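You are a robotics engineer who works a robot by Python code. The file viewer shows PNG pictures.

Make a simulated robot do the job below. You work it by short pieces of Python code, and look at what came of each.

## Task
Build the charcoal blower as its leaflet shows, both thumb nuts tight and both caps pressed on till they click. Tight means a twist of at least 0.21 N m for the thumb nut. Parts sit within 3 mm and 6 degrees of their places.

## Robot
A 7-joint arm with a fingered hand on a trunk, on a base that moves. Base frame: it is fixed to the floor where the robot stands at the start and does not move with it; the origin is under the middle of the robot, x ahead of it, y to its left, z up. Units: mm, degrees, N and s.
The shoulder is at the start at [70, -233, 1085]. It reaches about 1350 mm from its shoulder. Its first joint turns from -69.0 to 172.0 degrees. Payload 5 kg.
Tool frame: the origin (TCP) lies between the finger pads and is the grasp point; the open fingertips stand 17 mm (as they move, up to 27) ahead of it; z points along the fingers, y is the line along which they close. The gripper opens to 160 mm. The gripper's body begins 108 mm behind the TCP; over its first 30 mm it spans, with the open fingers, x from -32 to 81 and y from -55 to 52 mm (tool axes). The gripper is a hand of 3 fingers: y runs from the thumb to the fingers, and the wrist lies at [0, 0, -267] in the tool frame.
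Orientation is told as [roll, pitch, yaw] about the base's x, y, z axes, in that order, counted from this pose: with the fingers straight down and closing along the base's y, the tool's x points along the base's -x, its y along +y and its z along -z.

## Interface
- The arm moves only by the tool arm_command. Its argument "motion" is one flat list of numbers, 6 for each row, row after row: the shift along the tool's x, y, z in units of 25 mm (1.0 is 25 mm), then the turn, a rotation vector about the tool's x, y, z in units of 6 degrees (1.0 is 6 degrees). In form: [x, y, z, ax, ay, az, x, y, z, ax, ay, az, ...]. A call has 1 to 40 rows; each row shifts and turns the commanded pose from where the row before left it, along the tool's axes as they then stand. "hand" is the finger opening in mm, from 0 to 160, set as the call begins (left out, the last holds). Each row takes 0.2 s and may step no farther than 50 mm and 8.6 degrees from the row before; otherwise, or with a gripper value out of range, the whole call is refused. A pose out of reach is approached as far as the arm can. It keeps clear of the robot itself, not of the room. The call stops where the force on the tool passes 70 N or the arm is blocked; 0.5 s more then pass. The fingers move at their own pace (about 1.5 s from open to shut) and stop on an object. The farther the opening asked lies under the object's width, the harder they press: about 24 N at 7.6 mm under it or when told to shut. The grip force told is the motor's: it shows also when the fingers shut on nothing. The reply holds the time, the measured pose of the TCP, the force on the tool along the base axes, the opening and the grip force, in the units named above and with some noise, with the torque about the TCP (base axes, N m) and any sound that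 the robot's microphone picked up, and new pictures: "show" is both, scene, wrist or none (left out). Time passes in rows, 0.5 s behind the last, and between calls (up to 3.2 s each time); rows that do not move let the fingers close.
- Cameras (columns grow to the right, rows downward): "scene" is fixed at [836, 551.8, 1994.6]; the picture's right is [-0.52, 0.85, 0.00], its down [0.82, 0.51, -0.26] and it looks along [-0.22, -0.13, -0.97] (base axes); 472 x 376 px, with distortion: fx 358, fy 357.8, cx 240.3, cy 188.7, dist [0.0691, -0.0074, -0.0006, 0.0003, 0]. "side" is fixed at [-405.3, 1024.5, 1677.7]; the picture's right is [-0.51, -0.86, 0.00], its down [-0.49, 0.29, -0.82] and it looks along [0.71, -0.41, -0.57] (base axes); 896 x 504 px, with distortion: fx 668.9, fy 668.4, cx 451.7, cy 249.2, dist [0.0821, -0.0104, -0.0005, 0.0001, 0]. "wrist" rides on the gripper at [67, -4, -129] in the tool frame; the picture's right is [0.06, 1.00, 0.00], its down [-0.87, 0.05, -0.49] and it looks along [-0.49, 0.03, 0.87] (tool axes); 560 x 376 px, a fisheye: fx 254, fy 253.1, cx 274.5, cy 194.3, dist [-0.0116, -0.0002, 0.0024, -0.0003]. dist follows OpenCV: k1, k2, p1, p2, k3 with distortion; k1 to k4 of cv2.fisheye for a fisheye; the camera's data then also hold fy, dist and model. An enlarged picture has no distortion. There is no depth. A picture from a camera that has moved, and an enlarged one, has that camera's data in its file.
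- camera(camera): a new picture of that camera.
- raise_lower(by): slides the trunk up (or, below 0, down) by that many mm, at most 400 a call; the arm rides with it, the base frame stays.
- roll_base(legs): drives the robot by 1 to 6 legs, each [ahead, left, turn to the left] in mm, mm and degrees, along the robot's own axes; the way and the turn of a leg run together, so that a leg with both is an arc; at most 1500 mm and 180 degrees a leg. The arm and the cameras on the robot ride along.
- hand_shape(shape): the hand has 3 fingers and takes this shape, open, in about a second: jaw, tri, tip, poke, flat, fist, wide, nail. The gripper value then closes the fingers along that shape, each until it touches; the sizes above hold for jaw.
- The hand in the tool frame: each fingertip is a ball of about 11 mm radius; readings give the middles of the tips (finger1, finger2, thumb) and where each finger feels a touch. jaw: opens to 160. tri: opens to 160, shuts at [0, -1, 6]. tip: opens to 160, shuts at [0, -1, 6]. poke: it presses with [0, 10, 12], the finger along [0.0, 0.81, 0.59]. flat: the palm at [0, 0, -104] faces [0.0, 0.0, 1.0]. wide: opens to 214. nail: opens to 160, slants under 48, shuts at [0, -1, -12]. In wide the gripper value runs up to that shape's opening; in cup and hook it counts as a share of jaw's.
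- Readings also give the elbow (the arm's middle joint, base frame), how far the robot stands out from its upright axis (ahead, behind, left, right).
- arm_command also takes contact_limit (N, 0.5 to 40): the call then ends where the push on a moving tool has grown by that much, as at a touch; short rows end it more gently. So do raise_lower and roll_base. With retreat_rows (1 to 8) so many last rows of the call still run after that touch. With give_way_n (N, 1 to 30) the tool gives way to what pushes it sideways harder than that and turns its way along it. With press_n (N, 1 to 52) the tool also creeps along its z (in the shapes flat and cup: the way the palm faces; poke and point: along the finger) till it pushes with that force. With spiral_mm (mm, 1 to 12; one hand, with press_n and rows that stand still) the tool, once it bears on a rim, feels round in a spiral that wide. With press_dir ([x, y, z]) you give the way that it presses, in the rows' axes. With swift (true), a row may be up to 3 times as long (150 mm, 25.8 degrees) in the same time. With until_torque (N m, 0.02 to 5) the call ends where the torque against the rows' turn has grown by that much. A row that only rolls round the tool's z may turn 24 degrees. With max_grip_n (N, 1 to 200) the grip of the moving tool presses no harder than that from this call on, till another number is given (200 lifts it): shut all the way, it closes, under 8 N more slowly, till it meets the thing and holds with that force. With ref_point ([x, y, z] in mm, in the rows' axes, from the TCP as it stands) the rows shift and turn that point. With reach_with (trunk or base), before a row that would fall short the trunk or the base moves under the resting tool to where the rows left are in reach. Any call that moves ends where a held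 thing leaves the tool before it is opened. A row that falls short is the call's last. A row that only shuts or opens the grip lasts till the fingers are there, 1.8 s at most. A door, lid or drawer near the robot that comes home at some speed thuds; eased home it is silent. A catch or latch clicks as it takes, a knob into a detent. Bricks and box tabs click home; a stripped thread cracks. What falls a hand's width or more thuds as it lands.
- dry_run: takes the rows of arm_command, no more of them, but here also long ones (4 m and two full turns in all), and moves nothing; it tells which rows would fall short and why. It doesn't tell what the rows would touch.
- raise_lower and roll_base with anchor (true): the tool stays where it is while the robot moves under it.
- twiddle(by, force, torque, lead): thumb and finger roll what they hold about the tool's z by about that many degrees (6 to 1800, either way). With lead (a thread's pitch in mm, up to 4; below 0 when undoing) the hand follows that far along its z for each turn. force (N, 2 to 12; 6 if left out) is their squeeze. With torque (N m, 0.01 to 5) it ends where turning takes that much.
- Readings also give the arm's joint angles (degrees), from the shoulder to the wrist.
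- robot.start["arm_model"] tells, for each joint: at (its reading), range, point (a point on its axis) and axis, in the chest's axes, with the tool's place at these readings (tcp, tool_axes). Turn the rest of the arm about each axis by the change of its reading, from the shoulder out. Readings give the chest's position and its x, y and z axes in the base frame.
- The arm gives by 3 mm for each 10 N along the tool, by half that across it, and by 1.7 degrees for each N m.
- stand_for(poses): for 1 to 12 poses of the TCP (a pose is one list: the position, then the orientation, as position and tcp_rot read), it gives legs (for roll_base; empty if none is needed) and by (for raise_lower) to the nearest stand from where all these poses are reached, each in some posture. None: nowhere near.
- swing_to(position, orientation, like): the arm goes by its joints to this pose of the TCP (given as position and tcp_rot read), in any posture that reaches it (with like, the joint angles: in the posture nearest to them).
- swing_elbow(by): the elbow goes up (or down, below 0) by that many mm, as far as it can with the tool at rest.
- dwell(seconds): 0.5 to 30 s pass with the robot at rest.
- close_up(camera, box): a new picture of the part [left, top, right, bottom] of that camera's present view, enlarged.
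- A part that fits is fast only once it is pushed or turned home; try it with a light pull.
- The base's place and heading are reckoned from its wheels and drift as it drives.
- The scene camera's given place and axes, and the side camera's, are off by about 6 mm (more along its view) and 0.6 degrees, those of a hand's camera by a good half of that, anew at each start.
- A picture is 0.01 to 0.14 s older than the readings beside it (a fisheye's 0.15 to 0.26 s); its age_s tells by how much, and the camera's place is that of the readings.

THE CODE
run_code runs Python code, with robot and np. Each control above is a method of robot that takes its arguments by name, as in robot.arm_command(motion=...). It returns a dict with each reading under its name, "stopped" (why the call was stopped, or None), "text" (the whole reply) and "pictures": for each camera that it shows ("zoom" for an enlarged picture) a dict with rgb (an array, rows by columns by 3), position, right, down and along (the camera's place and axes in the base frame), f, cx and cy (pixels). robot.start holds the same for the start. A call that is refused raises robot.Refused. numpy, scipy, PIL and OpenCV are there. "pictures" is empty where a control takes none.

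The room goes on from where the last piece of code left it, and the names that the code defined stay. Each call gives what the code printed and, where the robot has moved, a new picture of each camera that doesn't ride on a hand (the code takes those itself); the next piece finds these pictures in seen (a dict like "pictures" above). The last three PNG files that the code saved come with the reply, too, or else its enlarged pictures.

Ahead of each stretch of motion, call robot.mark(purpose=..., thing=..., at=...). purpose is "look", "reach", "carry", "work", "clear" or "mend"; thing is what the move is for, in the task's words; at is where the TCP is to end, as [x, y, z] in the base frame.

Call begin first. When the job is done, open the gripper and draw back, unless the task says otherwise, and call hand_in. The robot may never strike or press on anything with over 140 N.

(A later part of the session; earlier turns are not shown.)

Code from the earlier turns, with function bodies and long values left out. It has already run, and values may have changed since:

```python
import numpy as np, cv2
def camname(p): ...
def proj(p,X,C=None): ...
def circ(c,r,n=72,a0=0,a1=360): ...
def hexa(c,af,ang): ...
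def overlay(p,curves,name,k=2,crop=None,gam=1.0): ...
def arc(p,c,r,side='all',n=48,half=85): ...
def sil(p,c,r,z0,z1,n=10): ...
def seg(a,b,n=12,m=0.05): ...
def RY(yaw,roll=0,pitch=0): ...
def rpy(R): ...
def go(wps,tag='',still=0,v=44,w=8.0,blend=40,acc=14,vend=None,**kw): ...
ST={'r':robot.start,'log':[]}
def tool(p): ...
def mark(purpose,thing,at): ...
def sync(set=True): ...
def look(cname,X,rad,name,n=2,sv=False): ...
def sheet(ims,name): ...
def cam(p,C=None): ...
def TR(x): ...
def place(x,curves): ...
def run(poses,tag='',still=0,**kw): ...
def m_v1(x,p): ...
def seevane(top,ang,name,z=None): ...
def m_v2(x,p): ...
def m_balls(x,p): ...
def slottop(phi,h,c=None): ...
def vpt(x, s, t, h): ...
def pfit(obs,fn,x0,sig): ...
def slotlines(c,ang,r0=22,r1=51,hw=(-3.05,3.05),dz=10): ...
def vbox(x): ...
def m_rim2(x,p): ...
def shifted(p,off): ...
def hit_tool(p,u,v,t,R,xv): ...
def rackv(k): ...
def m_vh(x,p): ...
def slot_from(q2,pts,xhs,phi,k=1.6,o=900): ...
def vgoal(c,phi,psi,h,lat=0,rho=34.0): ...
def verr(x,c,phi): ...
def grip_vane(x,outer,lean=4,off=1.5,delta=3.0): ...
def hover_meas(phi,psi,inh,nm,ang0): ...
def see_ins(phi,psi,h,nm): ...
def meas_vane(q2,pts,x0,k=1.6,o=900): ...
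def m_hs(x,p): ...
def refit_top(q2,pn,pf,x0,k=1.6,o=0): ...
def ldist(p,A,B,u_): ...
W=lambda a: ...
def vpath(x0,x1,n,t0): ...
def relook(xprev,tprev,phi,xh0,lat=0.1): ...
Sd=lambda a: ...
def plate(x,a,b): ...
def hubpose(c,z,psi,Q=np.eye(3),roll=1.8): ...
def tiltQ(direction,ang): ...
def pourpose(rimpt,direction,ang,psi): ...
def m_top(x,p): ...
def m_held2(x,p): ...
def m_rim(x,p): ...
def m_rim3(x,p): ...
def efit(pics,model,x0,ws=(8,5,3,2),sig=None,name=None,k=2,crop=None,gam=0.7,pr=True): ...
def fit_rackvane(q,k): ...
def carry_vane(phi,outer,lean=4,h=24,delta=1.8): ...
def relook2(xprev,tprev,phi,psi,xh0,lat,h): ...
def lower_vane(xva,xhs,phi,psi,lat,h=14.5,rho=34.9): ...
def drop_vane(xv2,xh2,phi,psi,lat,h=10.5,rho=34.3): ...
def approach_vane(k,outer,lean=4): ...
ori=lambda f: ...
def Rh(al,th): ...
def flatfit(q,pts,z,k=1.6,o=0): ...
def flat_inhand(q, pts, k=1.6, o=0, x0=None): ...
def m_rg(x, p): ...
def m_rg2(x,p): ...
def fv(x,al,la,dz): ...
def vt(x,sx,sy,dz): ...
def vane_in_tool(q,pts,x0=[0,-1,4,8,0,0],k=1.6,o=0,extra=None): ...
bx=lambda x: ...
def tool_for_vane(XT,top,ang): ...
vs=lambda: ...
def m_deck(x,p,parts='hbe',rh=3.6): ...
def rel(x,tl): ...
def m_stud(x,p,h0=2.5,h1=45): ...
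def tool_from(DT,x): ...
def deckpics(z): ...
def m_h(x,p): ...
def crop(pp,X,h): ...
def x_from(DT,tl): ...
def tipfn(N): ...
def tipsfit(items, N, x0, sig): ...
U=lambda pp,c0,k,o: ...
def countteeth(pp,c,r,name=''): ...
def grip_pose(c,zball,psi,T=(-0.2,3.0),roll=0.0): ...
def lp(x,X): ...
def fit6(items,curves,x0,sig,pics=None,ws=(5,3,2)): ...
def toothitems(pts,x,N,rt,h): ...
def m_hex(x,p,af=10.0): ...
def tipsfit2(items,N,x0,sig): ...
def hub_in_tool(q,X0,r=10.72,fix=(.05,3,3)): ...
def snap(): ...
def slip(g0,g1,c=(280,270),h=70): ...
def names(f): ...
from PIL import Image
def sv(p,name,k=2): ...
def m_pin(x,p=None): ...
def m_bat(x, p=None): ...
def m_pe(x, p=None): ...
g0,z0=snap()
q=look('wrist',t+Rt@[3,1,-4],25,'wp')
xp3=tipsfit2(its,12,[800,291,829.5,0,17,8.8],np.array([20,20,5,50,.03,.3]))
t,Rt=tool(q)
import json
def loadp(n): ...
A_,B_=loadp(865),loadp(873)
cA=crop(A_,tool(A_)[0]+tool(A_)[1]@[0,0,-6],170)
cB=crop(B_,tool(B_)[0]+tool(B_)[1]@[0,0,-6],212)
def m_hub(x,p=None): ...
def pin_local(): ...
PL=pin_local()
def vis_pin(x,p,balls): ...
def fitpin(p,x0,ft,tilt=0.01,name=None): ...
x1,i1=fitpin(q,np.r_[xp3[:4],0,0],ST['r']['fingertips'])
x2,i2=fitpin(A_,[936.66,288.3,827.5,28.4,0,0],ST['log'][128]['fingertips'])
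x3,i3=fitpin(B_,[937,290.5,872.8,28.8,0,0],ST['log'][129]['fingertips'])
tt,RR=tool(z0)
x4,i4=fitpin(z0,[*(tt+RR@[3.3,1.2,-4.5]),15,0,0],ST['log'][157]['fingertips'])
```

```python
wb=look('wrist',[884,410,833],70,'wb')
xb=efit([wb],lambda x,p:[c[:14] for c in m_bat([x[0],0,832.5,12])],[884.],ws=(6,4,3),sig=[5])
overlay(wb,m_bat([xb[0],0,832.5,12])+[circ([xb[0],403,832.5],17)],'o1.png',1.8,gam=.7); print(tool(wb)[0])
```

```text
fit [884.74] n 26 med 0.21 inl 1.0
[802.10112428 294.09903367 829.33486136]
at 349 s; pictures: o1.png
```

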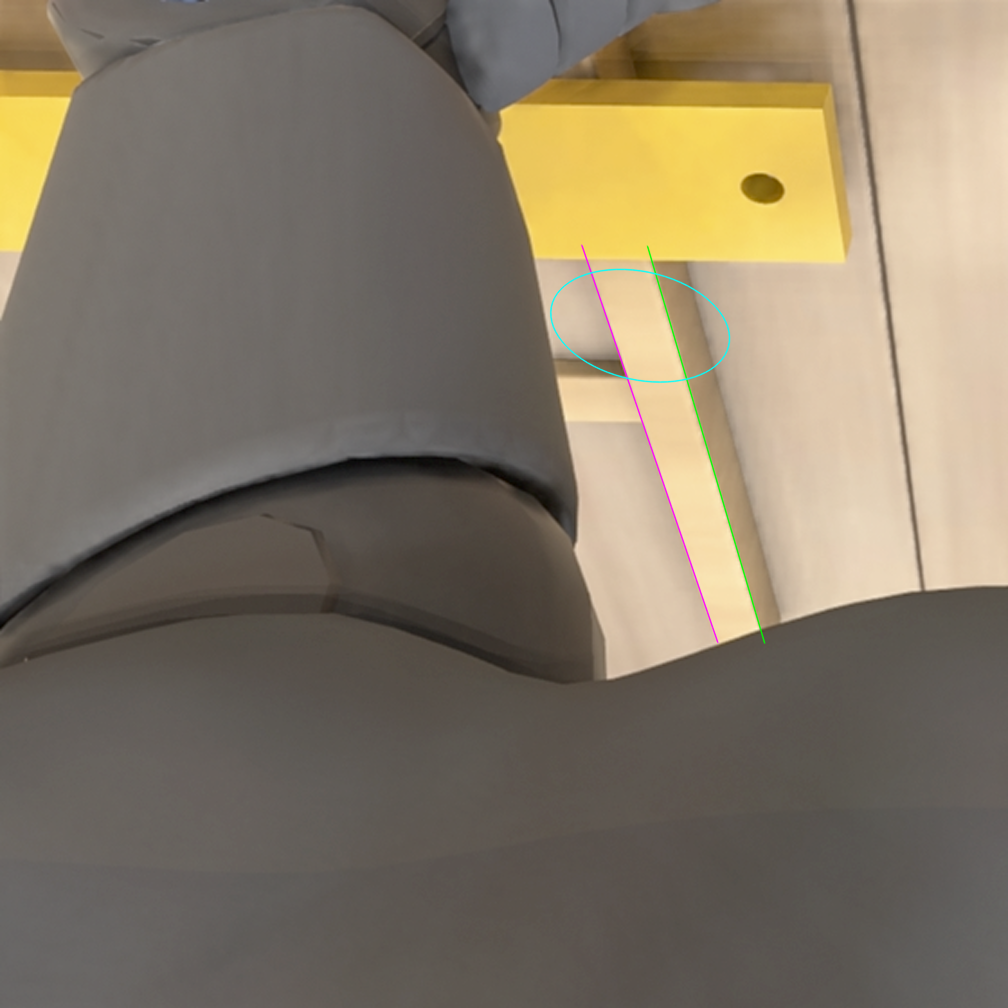

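```python
ST['cmd']=(t,ST['cmd'][1])
Rg=RY(91.0); pg=xp3[:3]-Rg@[-0.3,1.2,-5.0]; print(pg,pg-t)
mark('reach','brass pinion',pg)
r=run([(t+(pg-t)*[.7,.7,.3],RY(89.8)),(t+(pg-t)*[1,1,.7],Rg),(pg,Rg)],'down',still=1)
assert not r['stopped']
r=run([],'close',still=2,hand=0,max_grip_n=7)
ft=np.array(r['fingertips']);print(ft)
g0,z0=snap()
ok=r['grip_width']>18.8 and abs(ft[0,1]-ft[1,1])<2.2
print('ok',ok)
if ok:
    pb=np.array([884.7,405,pg[2]+11.6])-Rg@[-0.3,1.4,0]
    mark('carry','brass pinion',pb)
    r=go([(pg+[0,0,25],Rg),(pg+[45,35,26],Rg),(pb+[0,0,14],Rg),(pb,Rg)],'hop',v=30,blend=[9,30,9],acc=12,vend=7)
    print(r['fingertips'])
g1,z1=snap()
d=look('side',ST['cmd'][0],50,'dp')
sheet([overlay(z0,[],None,1.1,gam=.7),overlay(z1,[],None,1.1,gam=.7),overlay(d,[],None,1.6,crop(d,ST['cmd'][0],190),gam=.6)],'o1.png')
```

```text
[801.87568389 290.22007788 824.22465169] [-0.22544039 -3.87895579 -5.11020968]
down t 350.1 p [801.7 290.  823.7] rpy [ 0.2 -0.2 90.8] F [0.6 0.6 0.2] T [-0.   -0.01 -0.05] w 27.7 g 0.1  []
close t 351.3 p [801.5 290.2 824.1] rpy [ 0.1 -0.3 90.7] F [-1.6  0.1  1.3] T [0.01 0.   0.01] w 20.6 g 7.5  ['mean force: [0.19, -0.19, 1.06]', 'touch: [[12.1, 13.3, -3.2], [-11.9, 13.8, -2.4], [-0.2, -15.3, -1.9]]']
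[[ 14.4  20.2 -11.3]
 [-15.6  20.9 -11.9]
 [  0.4 -22.2 -12.6]]
ok True
hop t 353.4 p [887.4 405.3 837.3] rpy [-0.1  0.  91.2] F [ 0.6 -0.6  0.2] T [-0.04 -0.    0.  ] w 19.9 g 6.8  ['touch: [[12.2, 13.7, -2.0], [-11.7, 14.2, -3.0], [0.3, -14.8, -1.3]]']
[[15.8, 20.8, -11.2], [-15.2, 20.2, -11.2], [0.4, -22.2, -12.6]]
at 353 s; pictures: scene, side, o1.png
```

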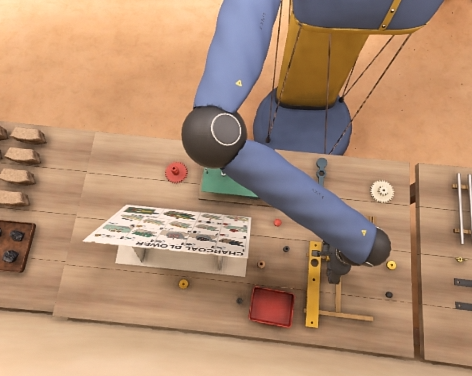

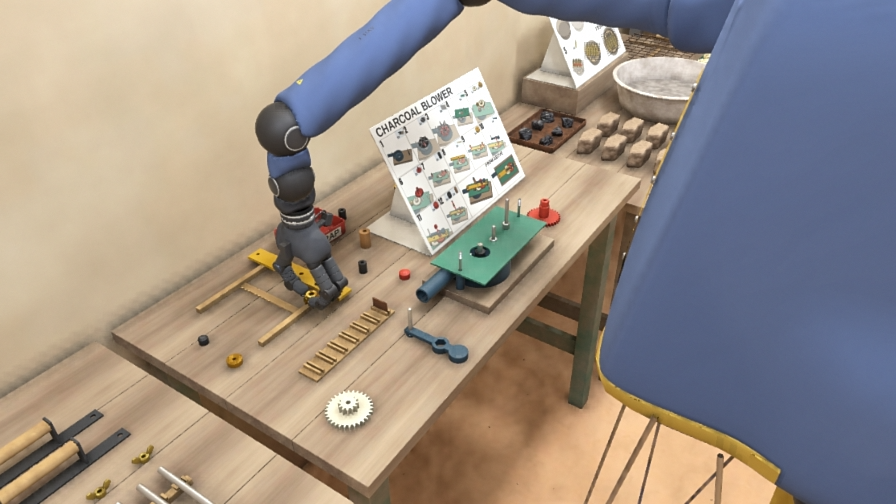

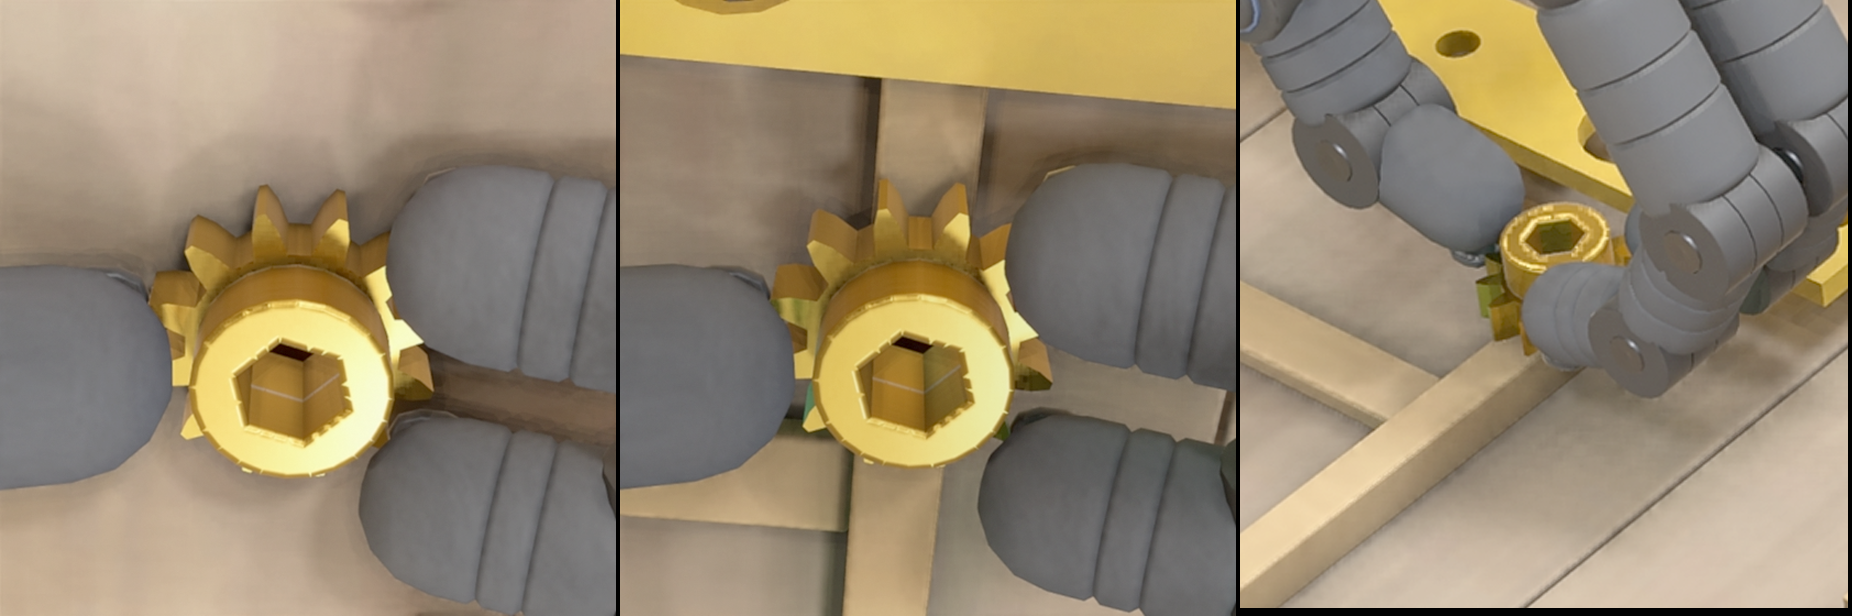

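```python
t,Rt=tool(z1); print(t)
xpin=t+Rt@[0.2,1.5,-4.6]
def m_b2(x,p): 
    return [seg([x[0]+s*6,v0,x[1]],[x[0]+s*6,v1,x[1]],10,.01) for s in(-1,1) for v0,v1 in((378,388),(430,455))]
xb=efit([z1],m_b2,[885.,832.8],ws=(6,4,3),sig=[5,3])
print('pinion',xpin,'bottom',xpin[2]-8.9)
sheet([overlay(z1,m_b2(xb,0)+m_pin([*xpin,16]),None,1.6,gam=.7),overlay(d,m_pin([xpin[0]-1,xpin[1]-2,842.3,16])+m_bat([884,0,833.5,12]),None,2.6,crop(d,xpin,170),gam=.6)],'o1.png')
```

```text
[886.32183703 405.12951164 836.65988077]
fit [884.66 829.26] n 39 med 0.95 inl 0.51
pinion [884.82150776 404.89444393 841.2581147 ] bottom 832.3581146955725
at 353 s; pictures: o1.png
```

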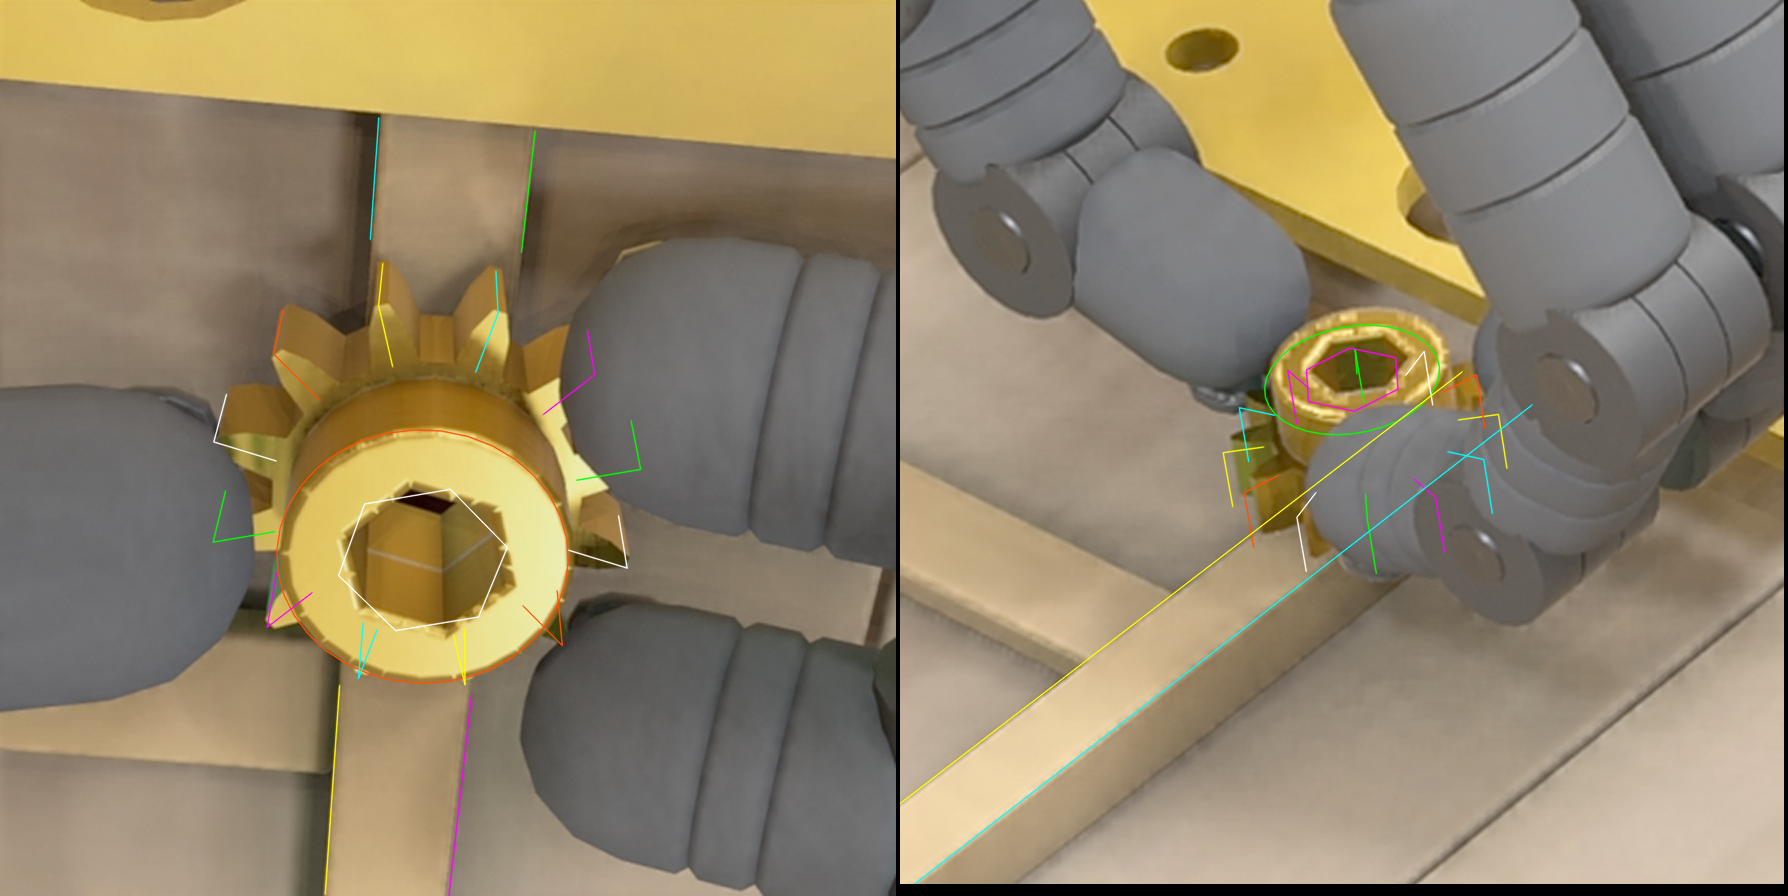

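```python
ST['cmd']=(t,ST['cmd'][1]); Rg=ST['cmd'][1]
pg2=xpin-Rg@[0,2.4,-15.5]; print(pg2-t)
mark('reach','brass pinion',pg2)
ps=[(t+[0,0,-.6],Rg)]*4+[(t+(pg2-t)*s,Rg) for s in(.3,.7,1)]
r=run(ps,'regrip',hand=36,still=1)
print(r['fingertips'])
g1,z1=snap(); t,Rt=tool(z1)
d=look('side',ST['cmd'][0]+[0,0,12],50,'dp')
sheet([overlay(z1,m_pin([*(t+Rt@[0,2.4,-15.5]),16]),None,1.6,gam=.7),overlay(d,[],None,2.6,crop(d,xpin,170),gam=.6)],'o1.png')
```

```text
[  0.8993052   -0.19318193 -10.90176607]
regrip t 356.1 p [887.7 405.4 824.3] rpy [-0.2  0.  91.2] F [-0.2  0.2  0.4] T [-0.01  0.   -0.02] w 36.4 g 0.0  []
[[15.5, 29.5, -10.9], [-15.1, 28.6, -11.6], [-0.3, -30.7, -12.7]]
at 356 s; pictures: scene, side, o1.png
```

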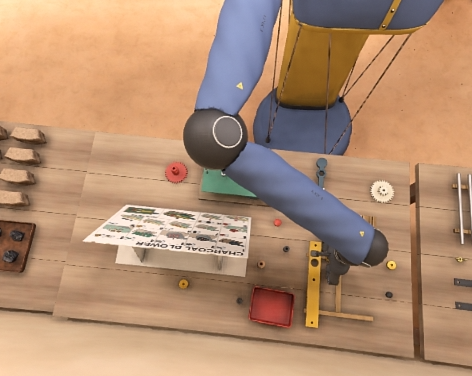

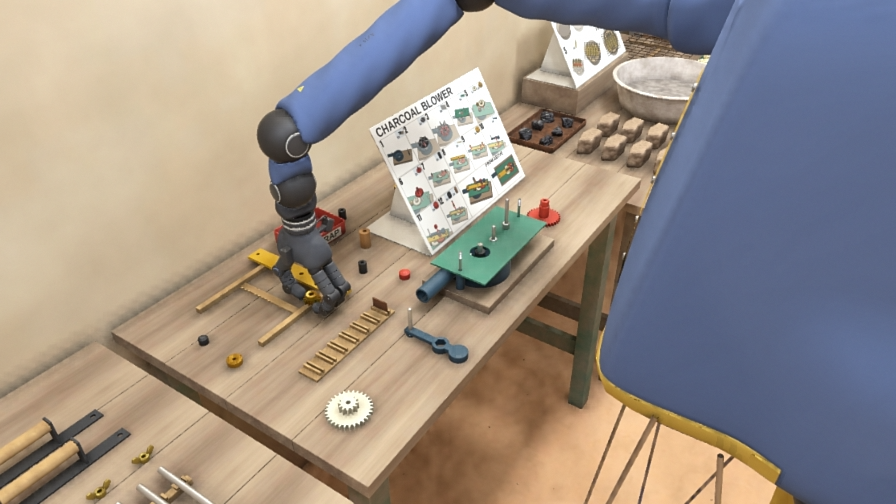

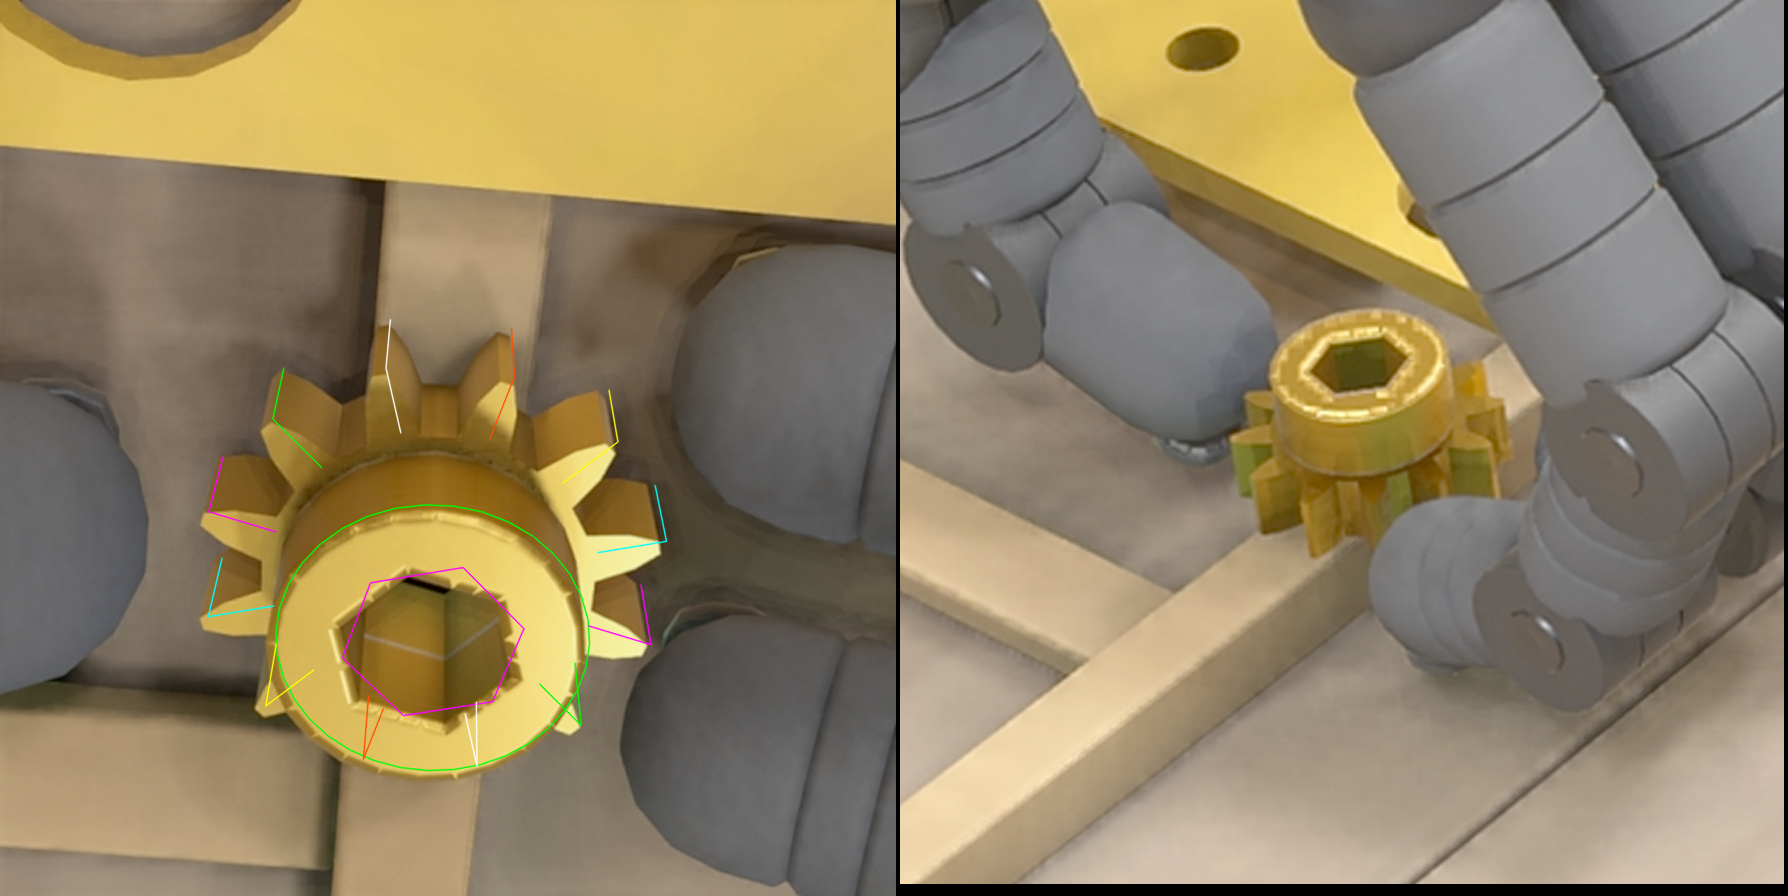

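```python
r=run([],'close',still=3,hand=0,max_grip_n=10)
print(r['fingertips'])
g0,z0=snap()
mark('carry','brass pinion',[660,141,915])
r=run([(ST['cmd'][0]+[0,0,z_],ST['cmd'][1]) for z_ in(3,8)],'test')
g1,z1=snap(); t,Rt=tool(z1)
c0=proj(z1,t+Rt@[0,2,-24])[0].round().astype(int)
print(slip(g0,g1,tuple(c0),60), r['fingertips'])
d=look('side',ST['cmd'][0]+[0,0,12],50,'dp')
sheet([overlay(z0,[],None,1.1,gam=.7),overlay(z1,[],None,1.1,gam=.7),overlay(d,[],None,1.8,crop(d,t+[0,0,12],170),gam=.6)],'o1.png')
```

```text
close t 357.4 p [887.7 405.4 824.2] rpy [-0.2  0.  91.2] F [-0.2  0.7  0.6] T [-0.    0.01  0.  ] w 24.4 g 10.1  ['mean force: [0.12, 0.25, 0.29]', 'touch: [[8.9, 14.5, -12.9], [-10.7, 15.1, -12.8], [0.1, -14.8, -14.6]]']
[[14.3, 20.5, -12.2], [-14.5, 21.7, -12.3], [0.2, -24.8, -14.5]]
test t 358.2 p [887.4 405.6 832.1] rpy [-0.2 -0.1 91.2] F [-1.3  0.2 -0.3] T [-0.01 -0.03  0.01] w 23.0 g 9.9  ['touch: [[10.3, 13.8, -11.5], [-10.6, 14.6, -11.3], [0.6, -14.8, -13.8]]']
(3.63, 0.32, 0.99) [[15.0, 19.5, -12.2], [-15.1, 20.8, -12.2], [0.3, -24.0, -13.7]]
at 358 s; pictures: scene, side, o1.png
```

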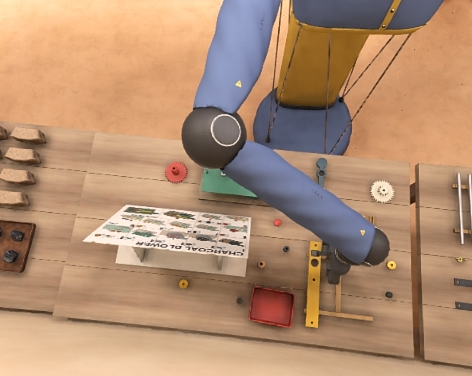

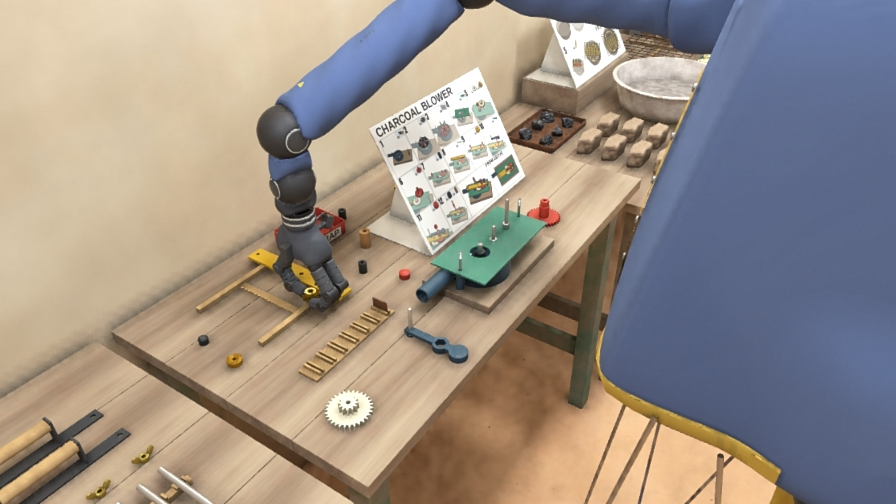

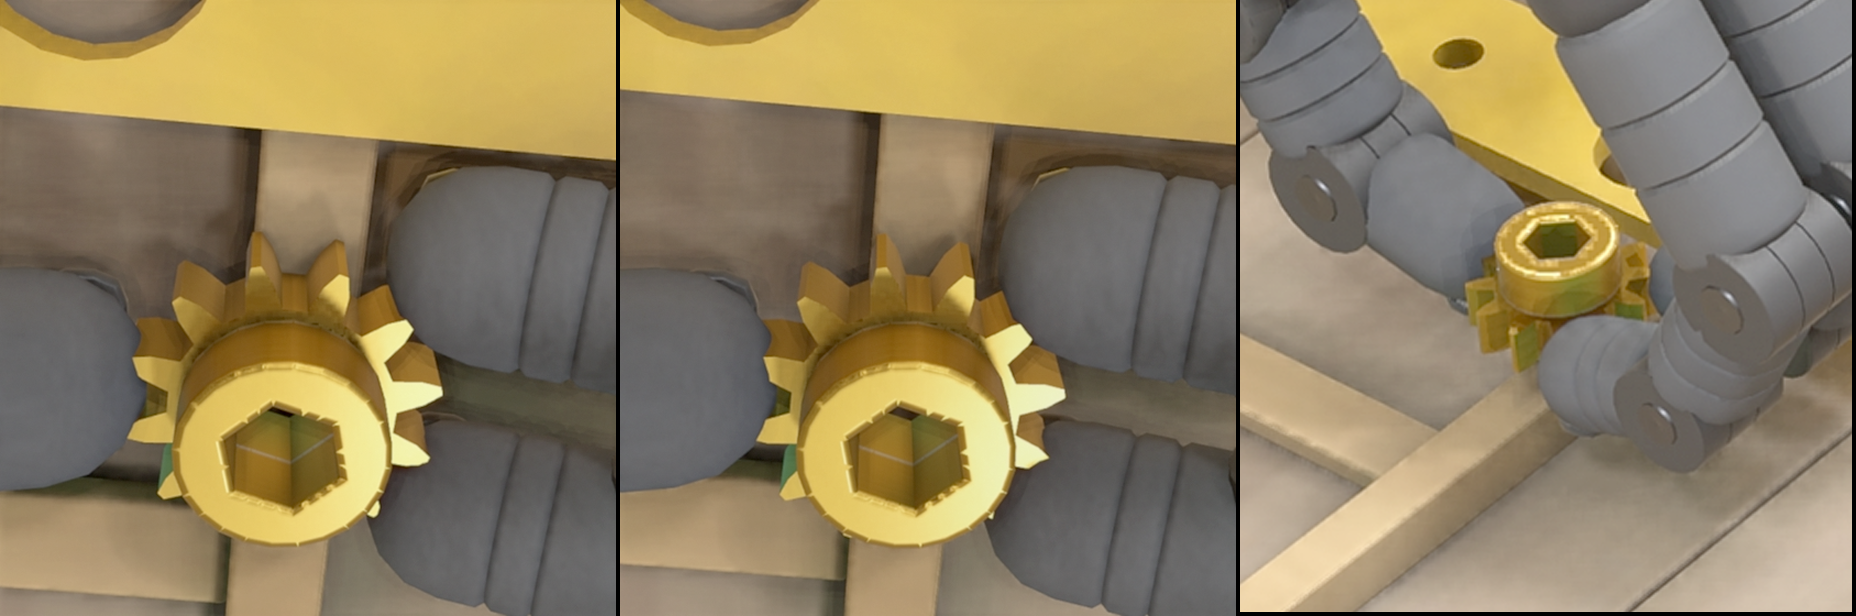

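```python
q=look('wrist',t+Rt@[0,2,-17],22,'wp')
c=look('scene',[659.7,141.2,903.5],20,'csh'); d=look('side',[659.7,141.2,900],20,'dsh')
overlay(q,[],'o1.png',2.2,gam=.7)
hx=[659.7,141.2,903.5,59]
sheet([overlay(p,m_hex(hx,p)+[circ([659.7,141.2,886.3],11)],None,4,crop(p,hx[:3],90),gam=.7) for p in (c,d)],'o2.png')
```

```text
at 358 s; pictures: o1.png, o2.png
```

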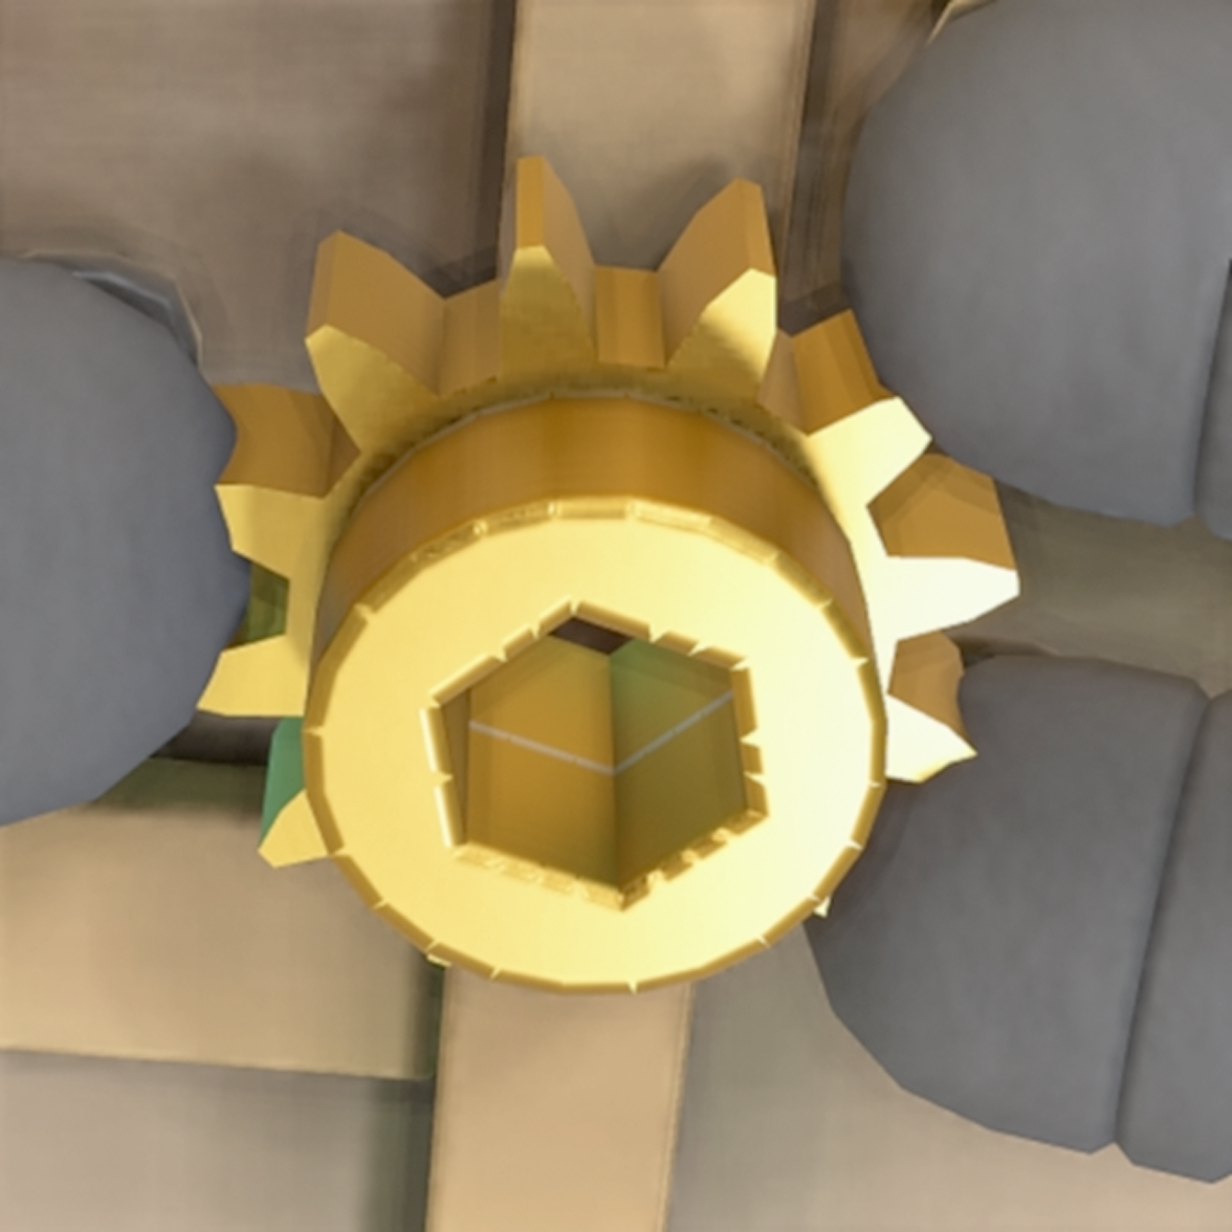

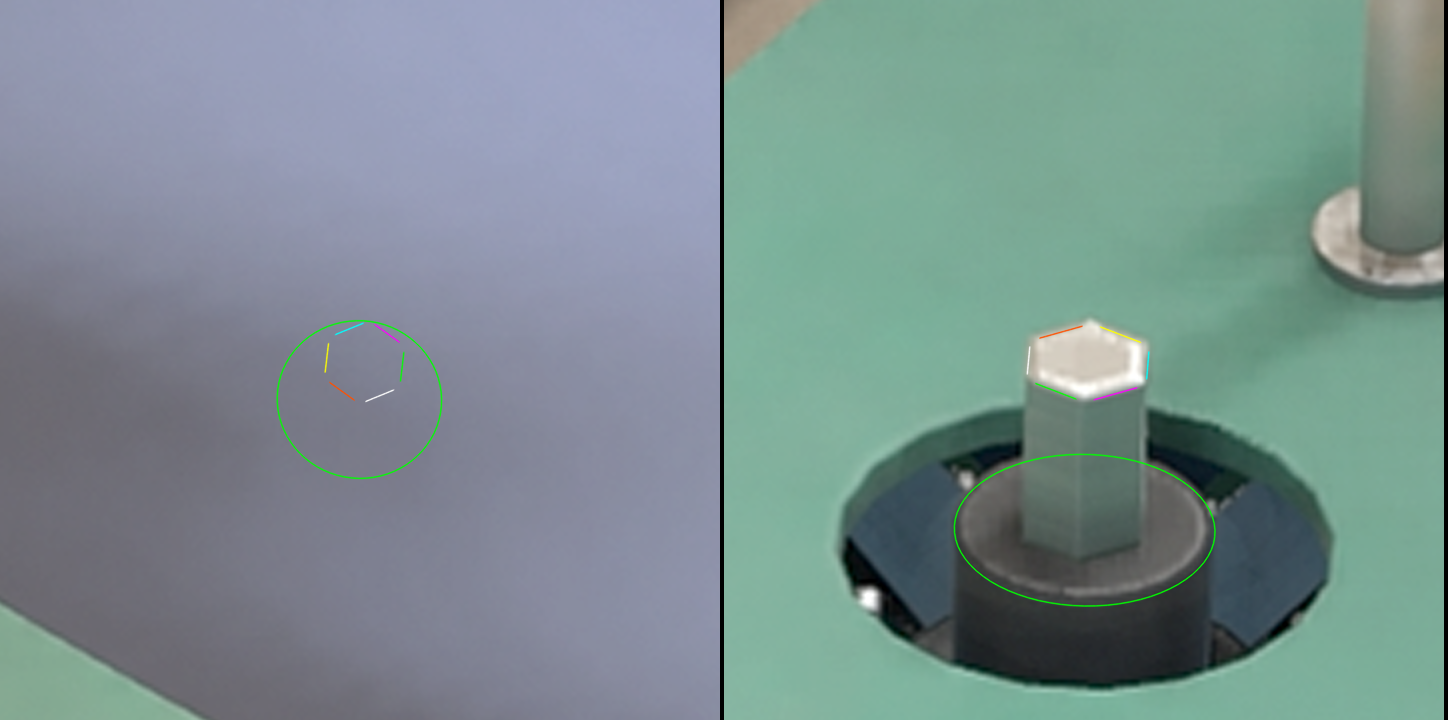

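```python
pk=U(q,(0,0),2.2,0)
its=[pk(*a_) for a_ in [(530,248),(763,273),(316,336),(1018,583),(267,857)]]+[pk(*a_,1) for a_ in [(530,158),(750,182),(331,236)]]
x=tipsfit2(its,12,[*(t+Rt@[0,2,-16.5]),0,17,8.9],np.array([20,20,5,50,.03,.1]))
def m_hub(x,p=None): return place(x,[circ([0,0,8.2],10.9,40,0,360)])
x6=fit6(toothitems(its,x,12,17,8.9),m_hub,[*x[:4],0,0],[5,5,2,5,3,3],[q],ws=(3,2))
print(((x6[:3]-t)@Rt).round(2))
overlay(q,m_hub(x6)+place(x6,[hexa([0,0,8.3],11,30),hexa([0,0,-8.9],11,30)]),'o1.png',1.8,gam=.7)
x6[3]+=30; DP=rel(x6,(t,Rt))
```

```text
tips [885.69 406.1  849.06  13.13  17.     8.85] 2.7
edges med 0.48
fit6 [885.66 406.21 848.85  12.45   0.09  -2.17] [ 0.1  1.3  0.4  1.5 -0.1 -0.7  0.4 -0.1  0.6 -0.2  0.3 -0.7  0.2 -0.5 -1.3  0.6]
[ -1.64   1.1  -16.12]
at 358 s; pictures: o1.png
```

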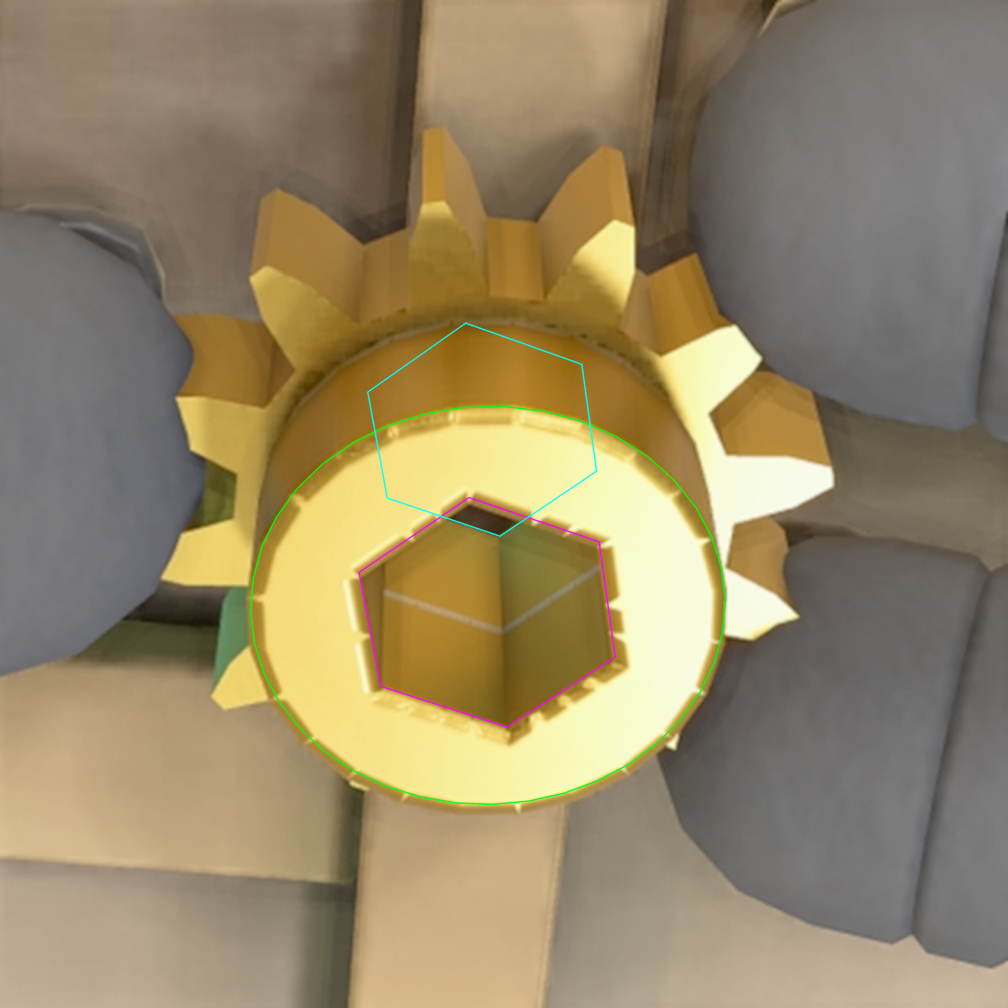

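```python
ST['cmd']=(t,ST['cmd'][1])
DP=rel(np.r_[x6[:4],0,-1.5],(t,Rt))
xg=np.array([660.5,142.7,902.7+8.9+9,59,0,0])
pg,Rg=tool_from(DP,xg); print(pg,rpy(Rg))
pa=pg-Rg@[19,0,0]*[1,1,0]
mark('carry','brass pinion',pg-[0,0,20])
r=go([(t+[-8,-6,60],RY(93)),([715,205,952],RY(104)),(pa+[0,0,42],Rg),(pa,Rg)],'carry',v=40,blend=[35,50,22],acc=10,still=1)
print(r['fingertips'])
t,Rt=sync(False)
q=look('wrist',(t+Rt@[8,0,-5]),35,'wp'); d=look('side',[659.7,148,908],30,'dsh'); c=look('scene',[659.7,148,908],30,'csh')
xn=x_from(DP,tool(q))
sheet([overlay(q,m_hex([660.5,142.7,902.7,59],q)+m_hub(xn)+place(xn,[hexa([0,0,8.3],11,0)]),None,1.8,gam=.7),overlay(d,m_hex(hx,d),None,3,crop(d,[659.7,148,908],150),gam=.7)],'o1.png')
```

```text
[661.68832603 141.40503396 904.45884021] [  1.2854512   -0.15904549 107.76037559]
carry t 361.8 p [656.  157.9 902.2] rpy [  1.3  -0.2 107.7] F [-0.5  0.2 -0.4] T [0.01 0.   0.  ] w 22.8 g 10.3  ['touch: [[10.2, 13.9, -12.0], [-10.3, 15.4, -13.3], [-0.6, -14.8, -13.8]]']
[[15.0, 19.5, -12.2], [-15.1, 20.8, -12.2], [0.3, -24.0, -13.7]]
true [656.7 157.5 902.9] [  1.31  -0.19 107.64] -cmd [ 0.8 -2.  -1.5] -read [ 0.7 -0.4  0.7]
at 362 s; pictures: scene, side, o1.png
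```

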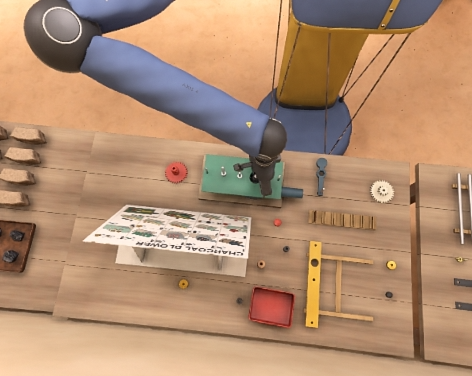

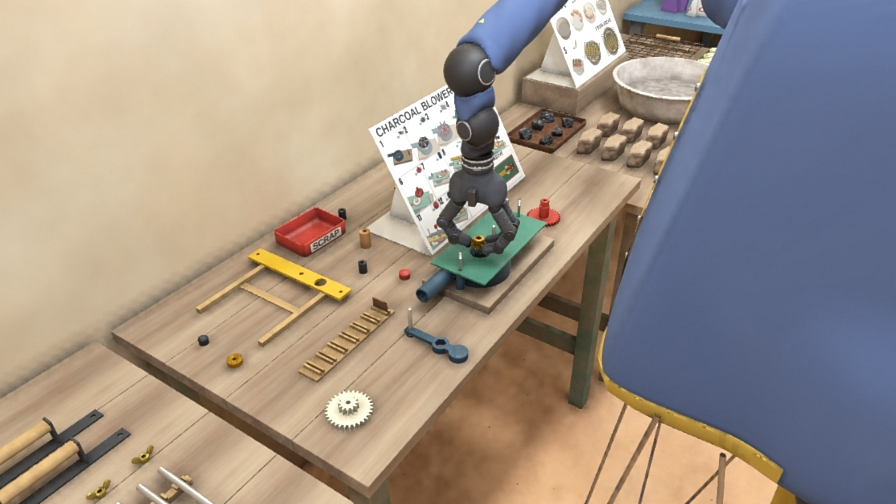

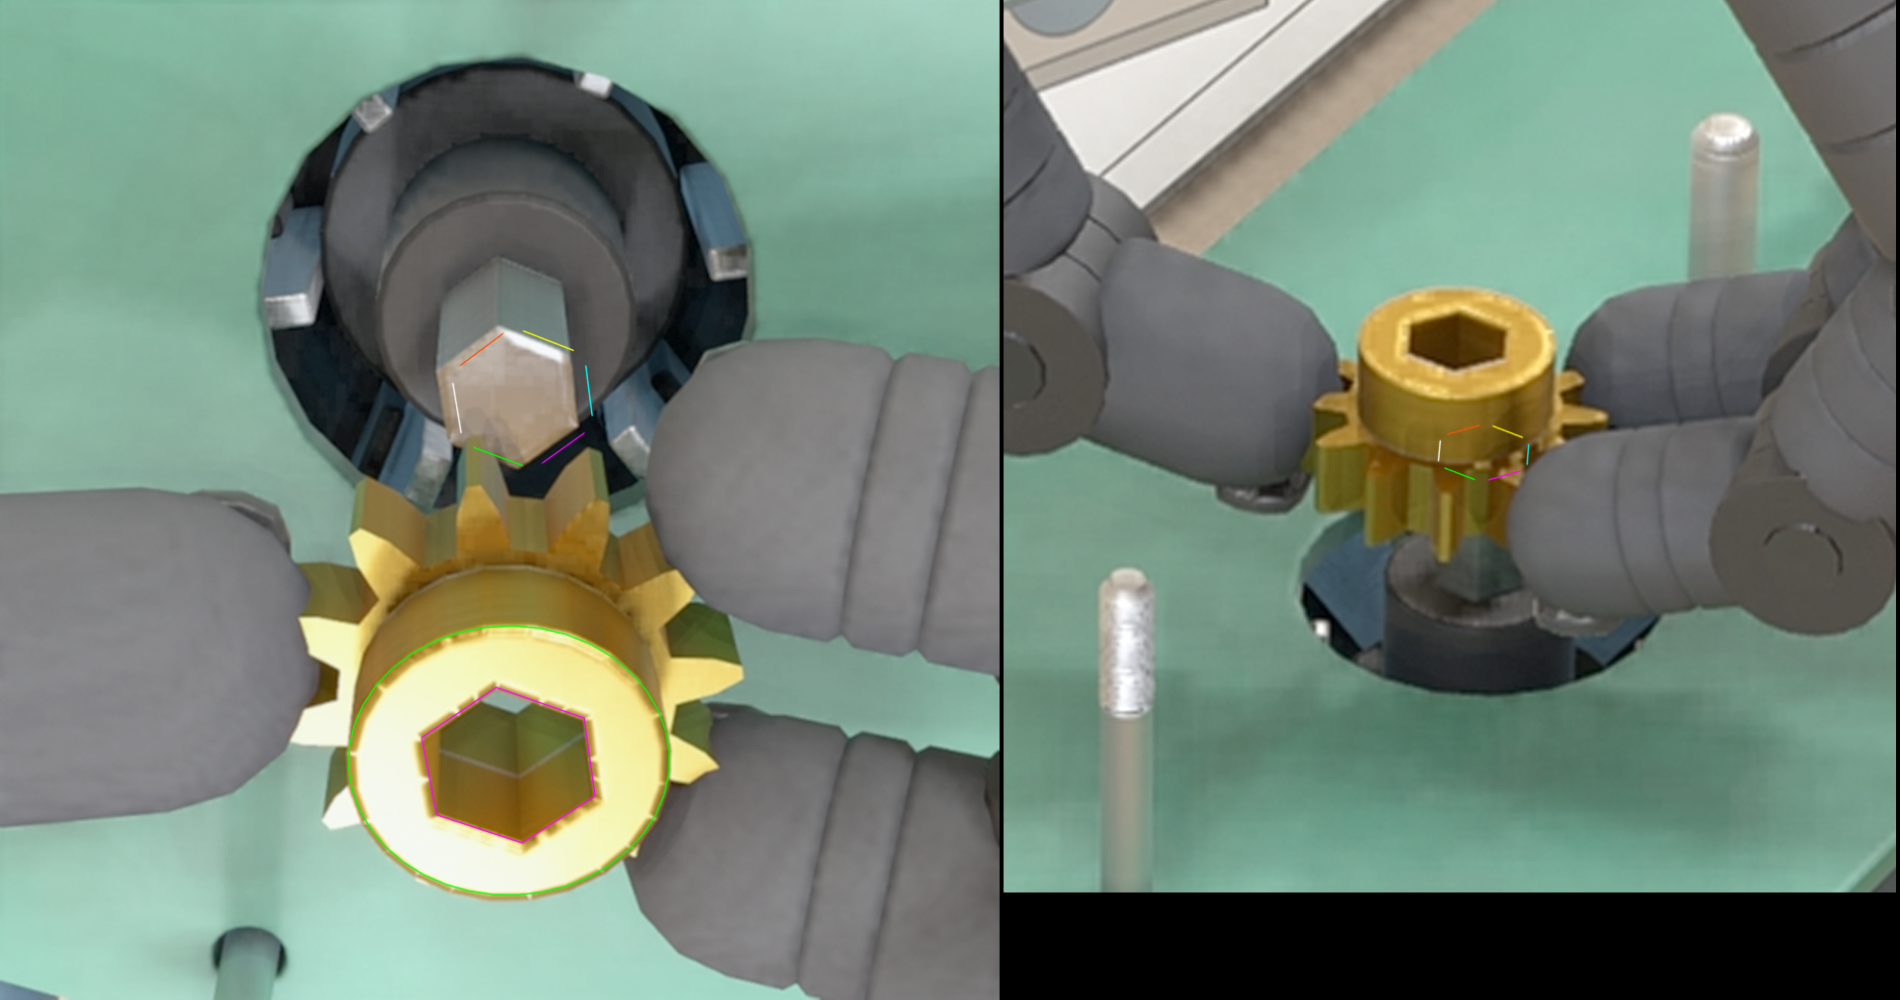

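```python
SH=np.array([659.7,141.2,903.5])
def mj(y,p):
    xx=np.r_[y[:3],xn[3:]]
    if camname(p)=='wrist':
        return place(xx,[circ([0,0,8.2],10.9,40)])+[c_ for i,c_ in enumerate(m_hex([*(SH+y[3:6]-[0,0,.4]),y[6]],p,10.1))]+[arc(p,SH+y[3:6]-[0,0,17.4],10.6,'front',40,80)]
    xx[:3]-=y[3:6]
    H=hexa([0,0,8.5],11.4,0)
    return place(xx,[seg(H[i],H[i+1],8,.15) for i in range(6)]+[arc(p,np.zeros(3)+[0,0,0],1,'all')[:0].reshape(0,3)][:0])+[arc(p,xx[:3]+[0,0,8.3],10.8,'back',40,80)]+sil(p,xx[:3],10.9,xx[2]+1.5,xx[2]+7,8)
y=efit([q,d],mj,[*xn[:3],1.8,1.3,-.8,59],ws=(8,5,3,2),sig=[1,1,.5,3,3,3,5],name='o1.png',k=2.4,crop=[(130,80,450,520),crop(d,[659.7,148,912],120)])
print('pin',y[:3],'shaft(w)',SH+y[3:6])
```

```text
fit [655.71 159.11 918.52   1.54   2.62  -2.43  58.43] n 187 med 0.56 inl 0.72
pin [655.71163594 159.11279892 918.52005056] shaft(w) [661.24095914 143.81603199 901.07258667]
at 362 s; pictures: o1.png
```

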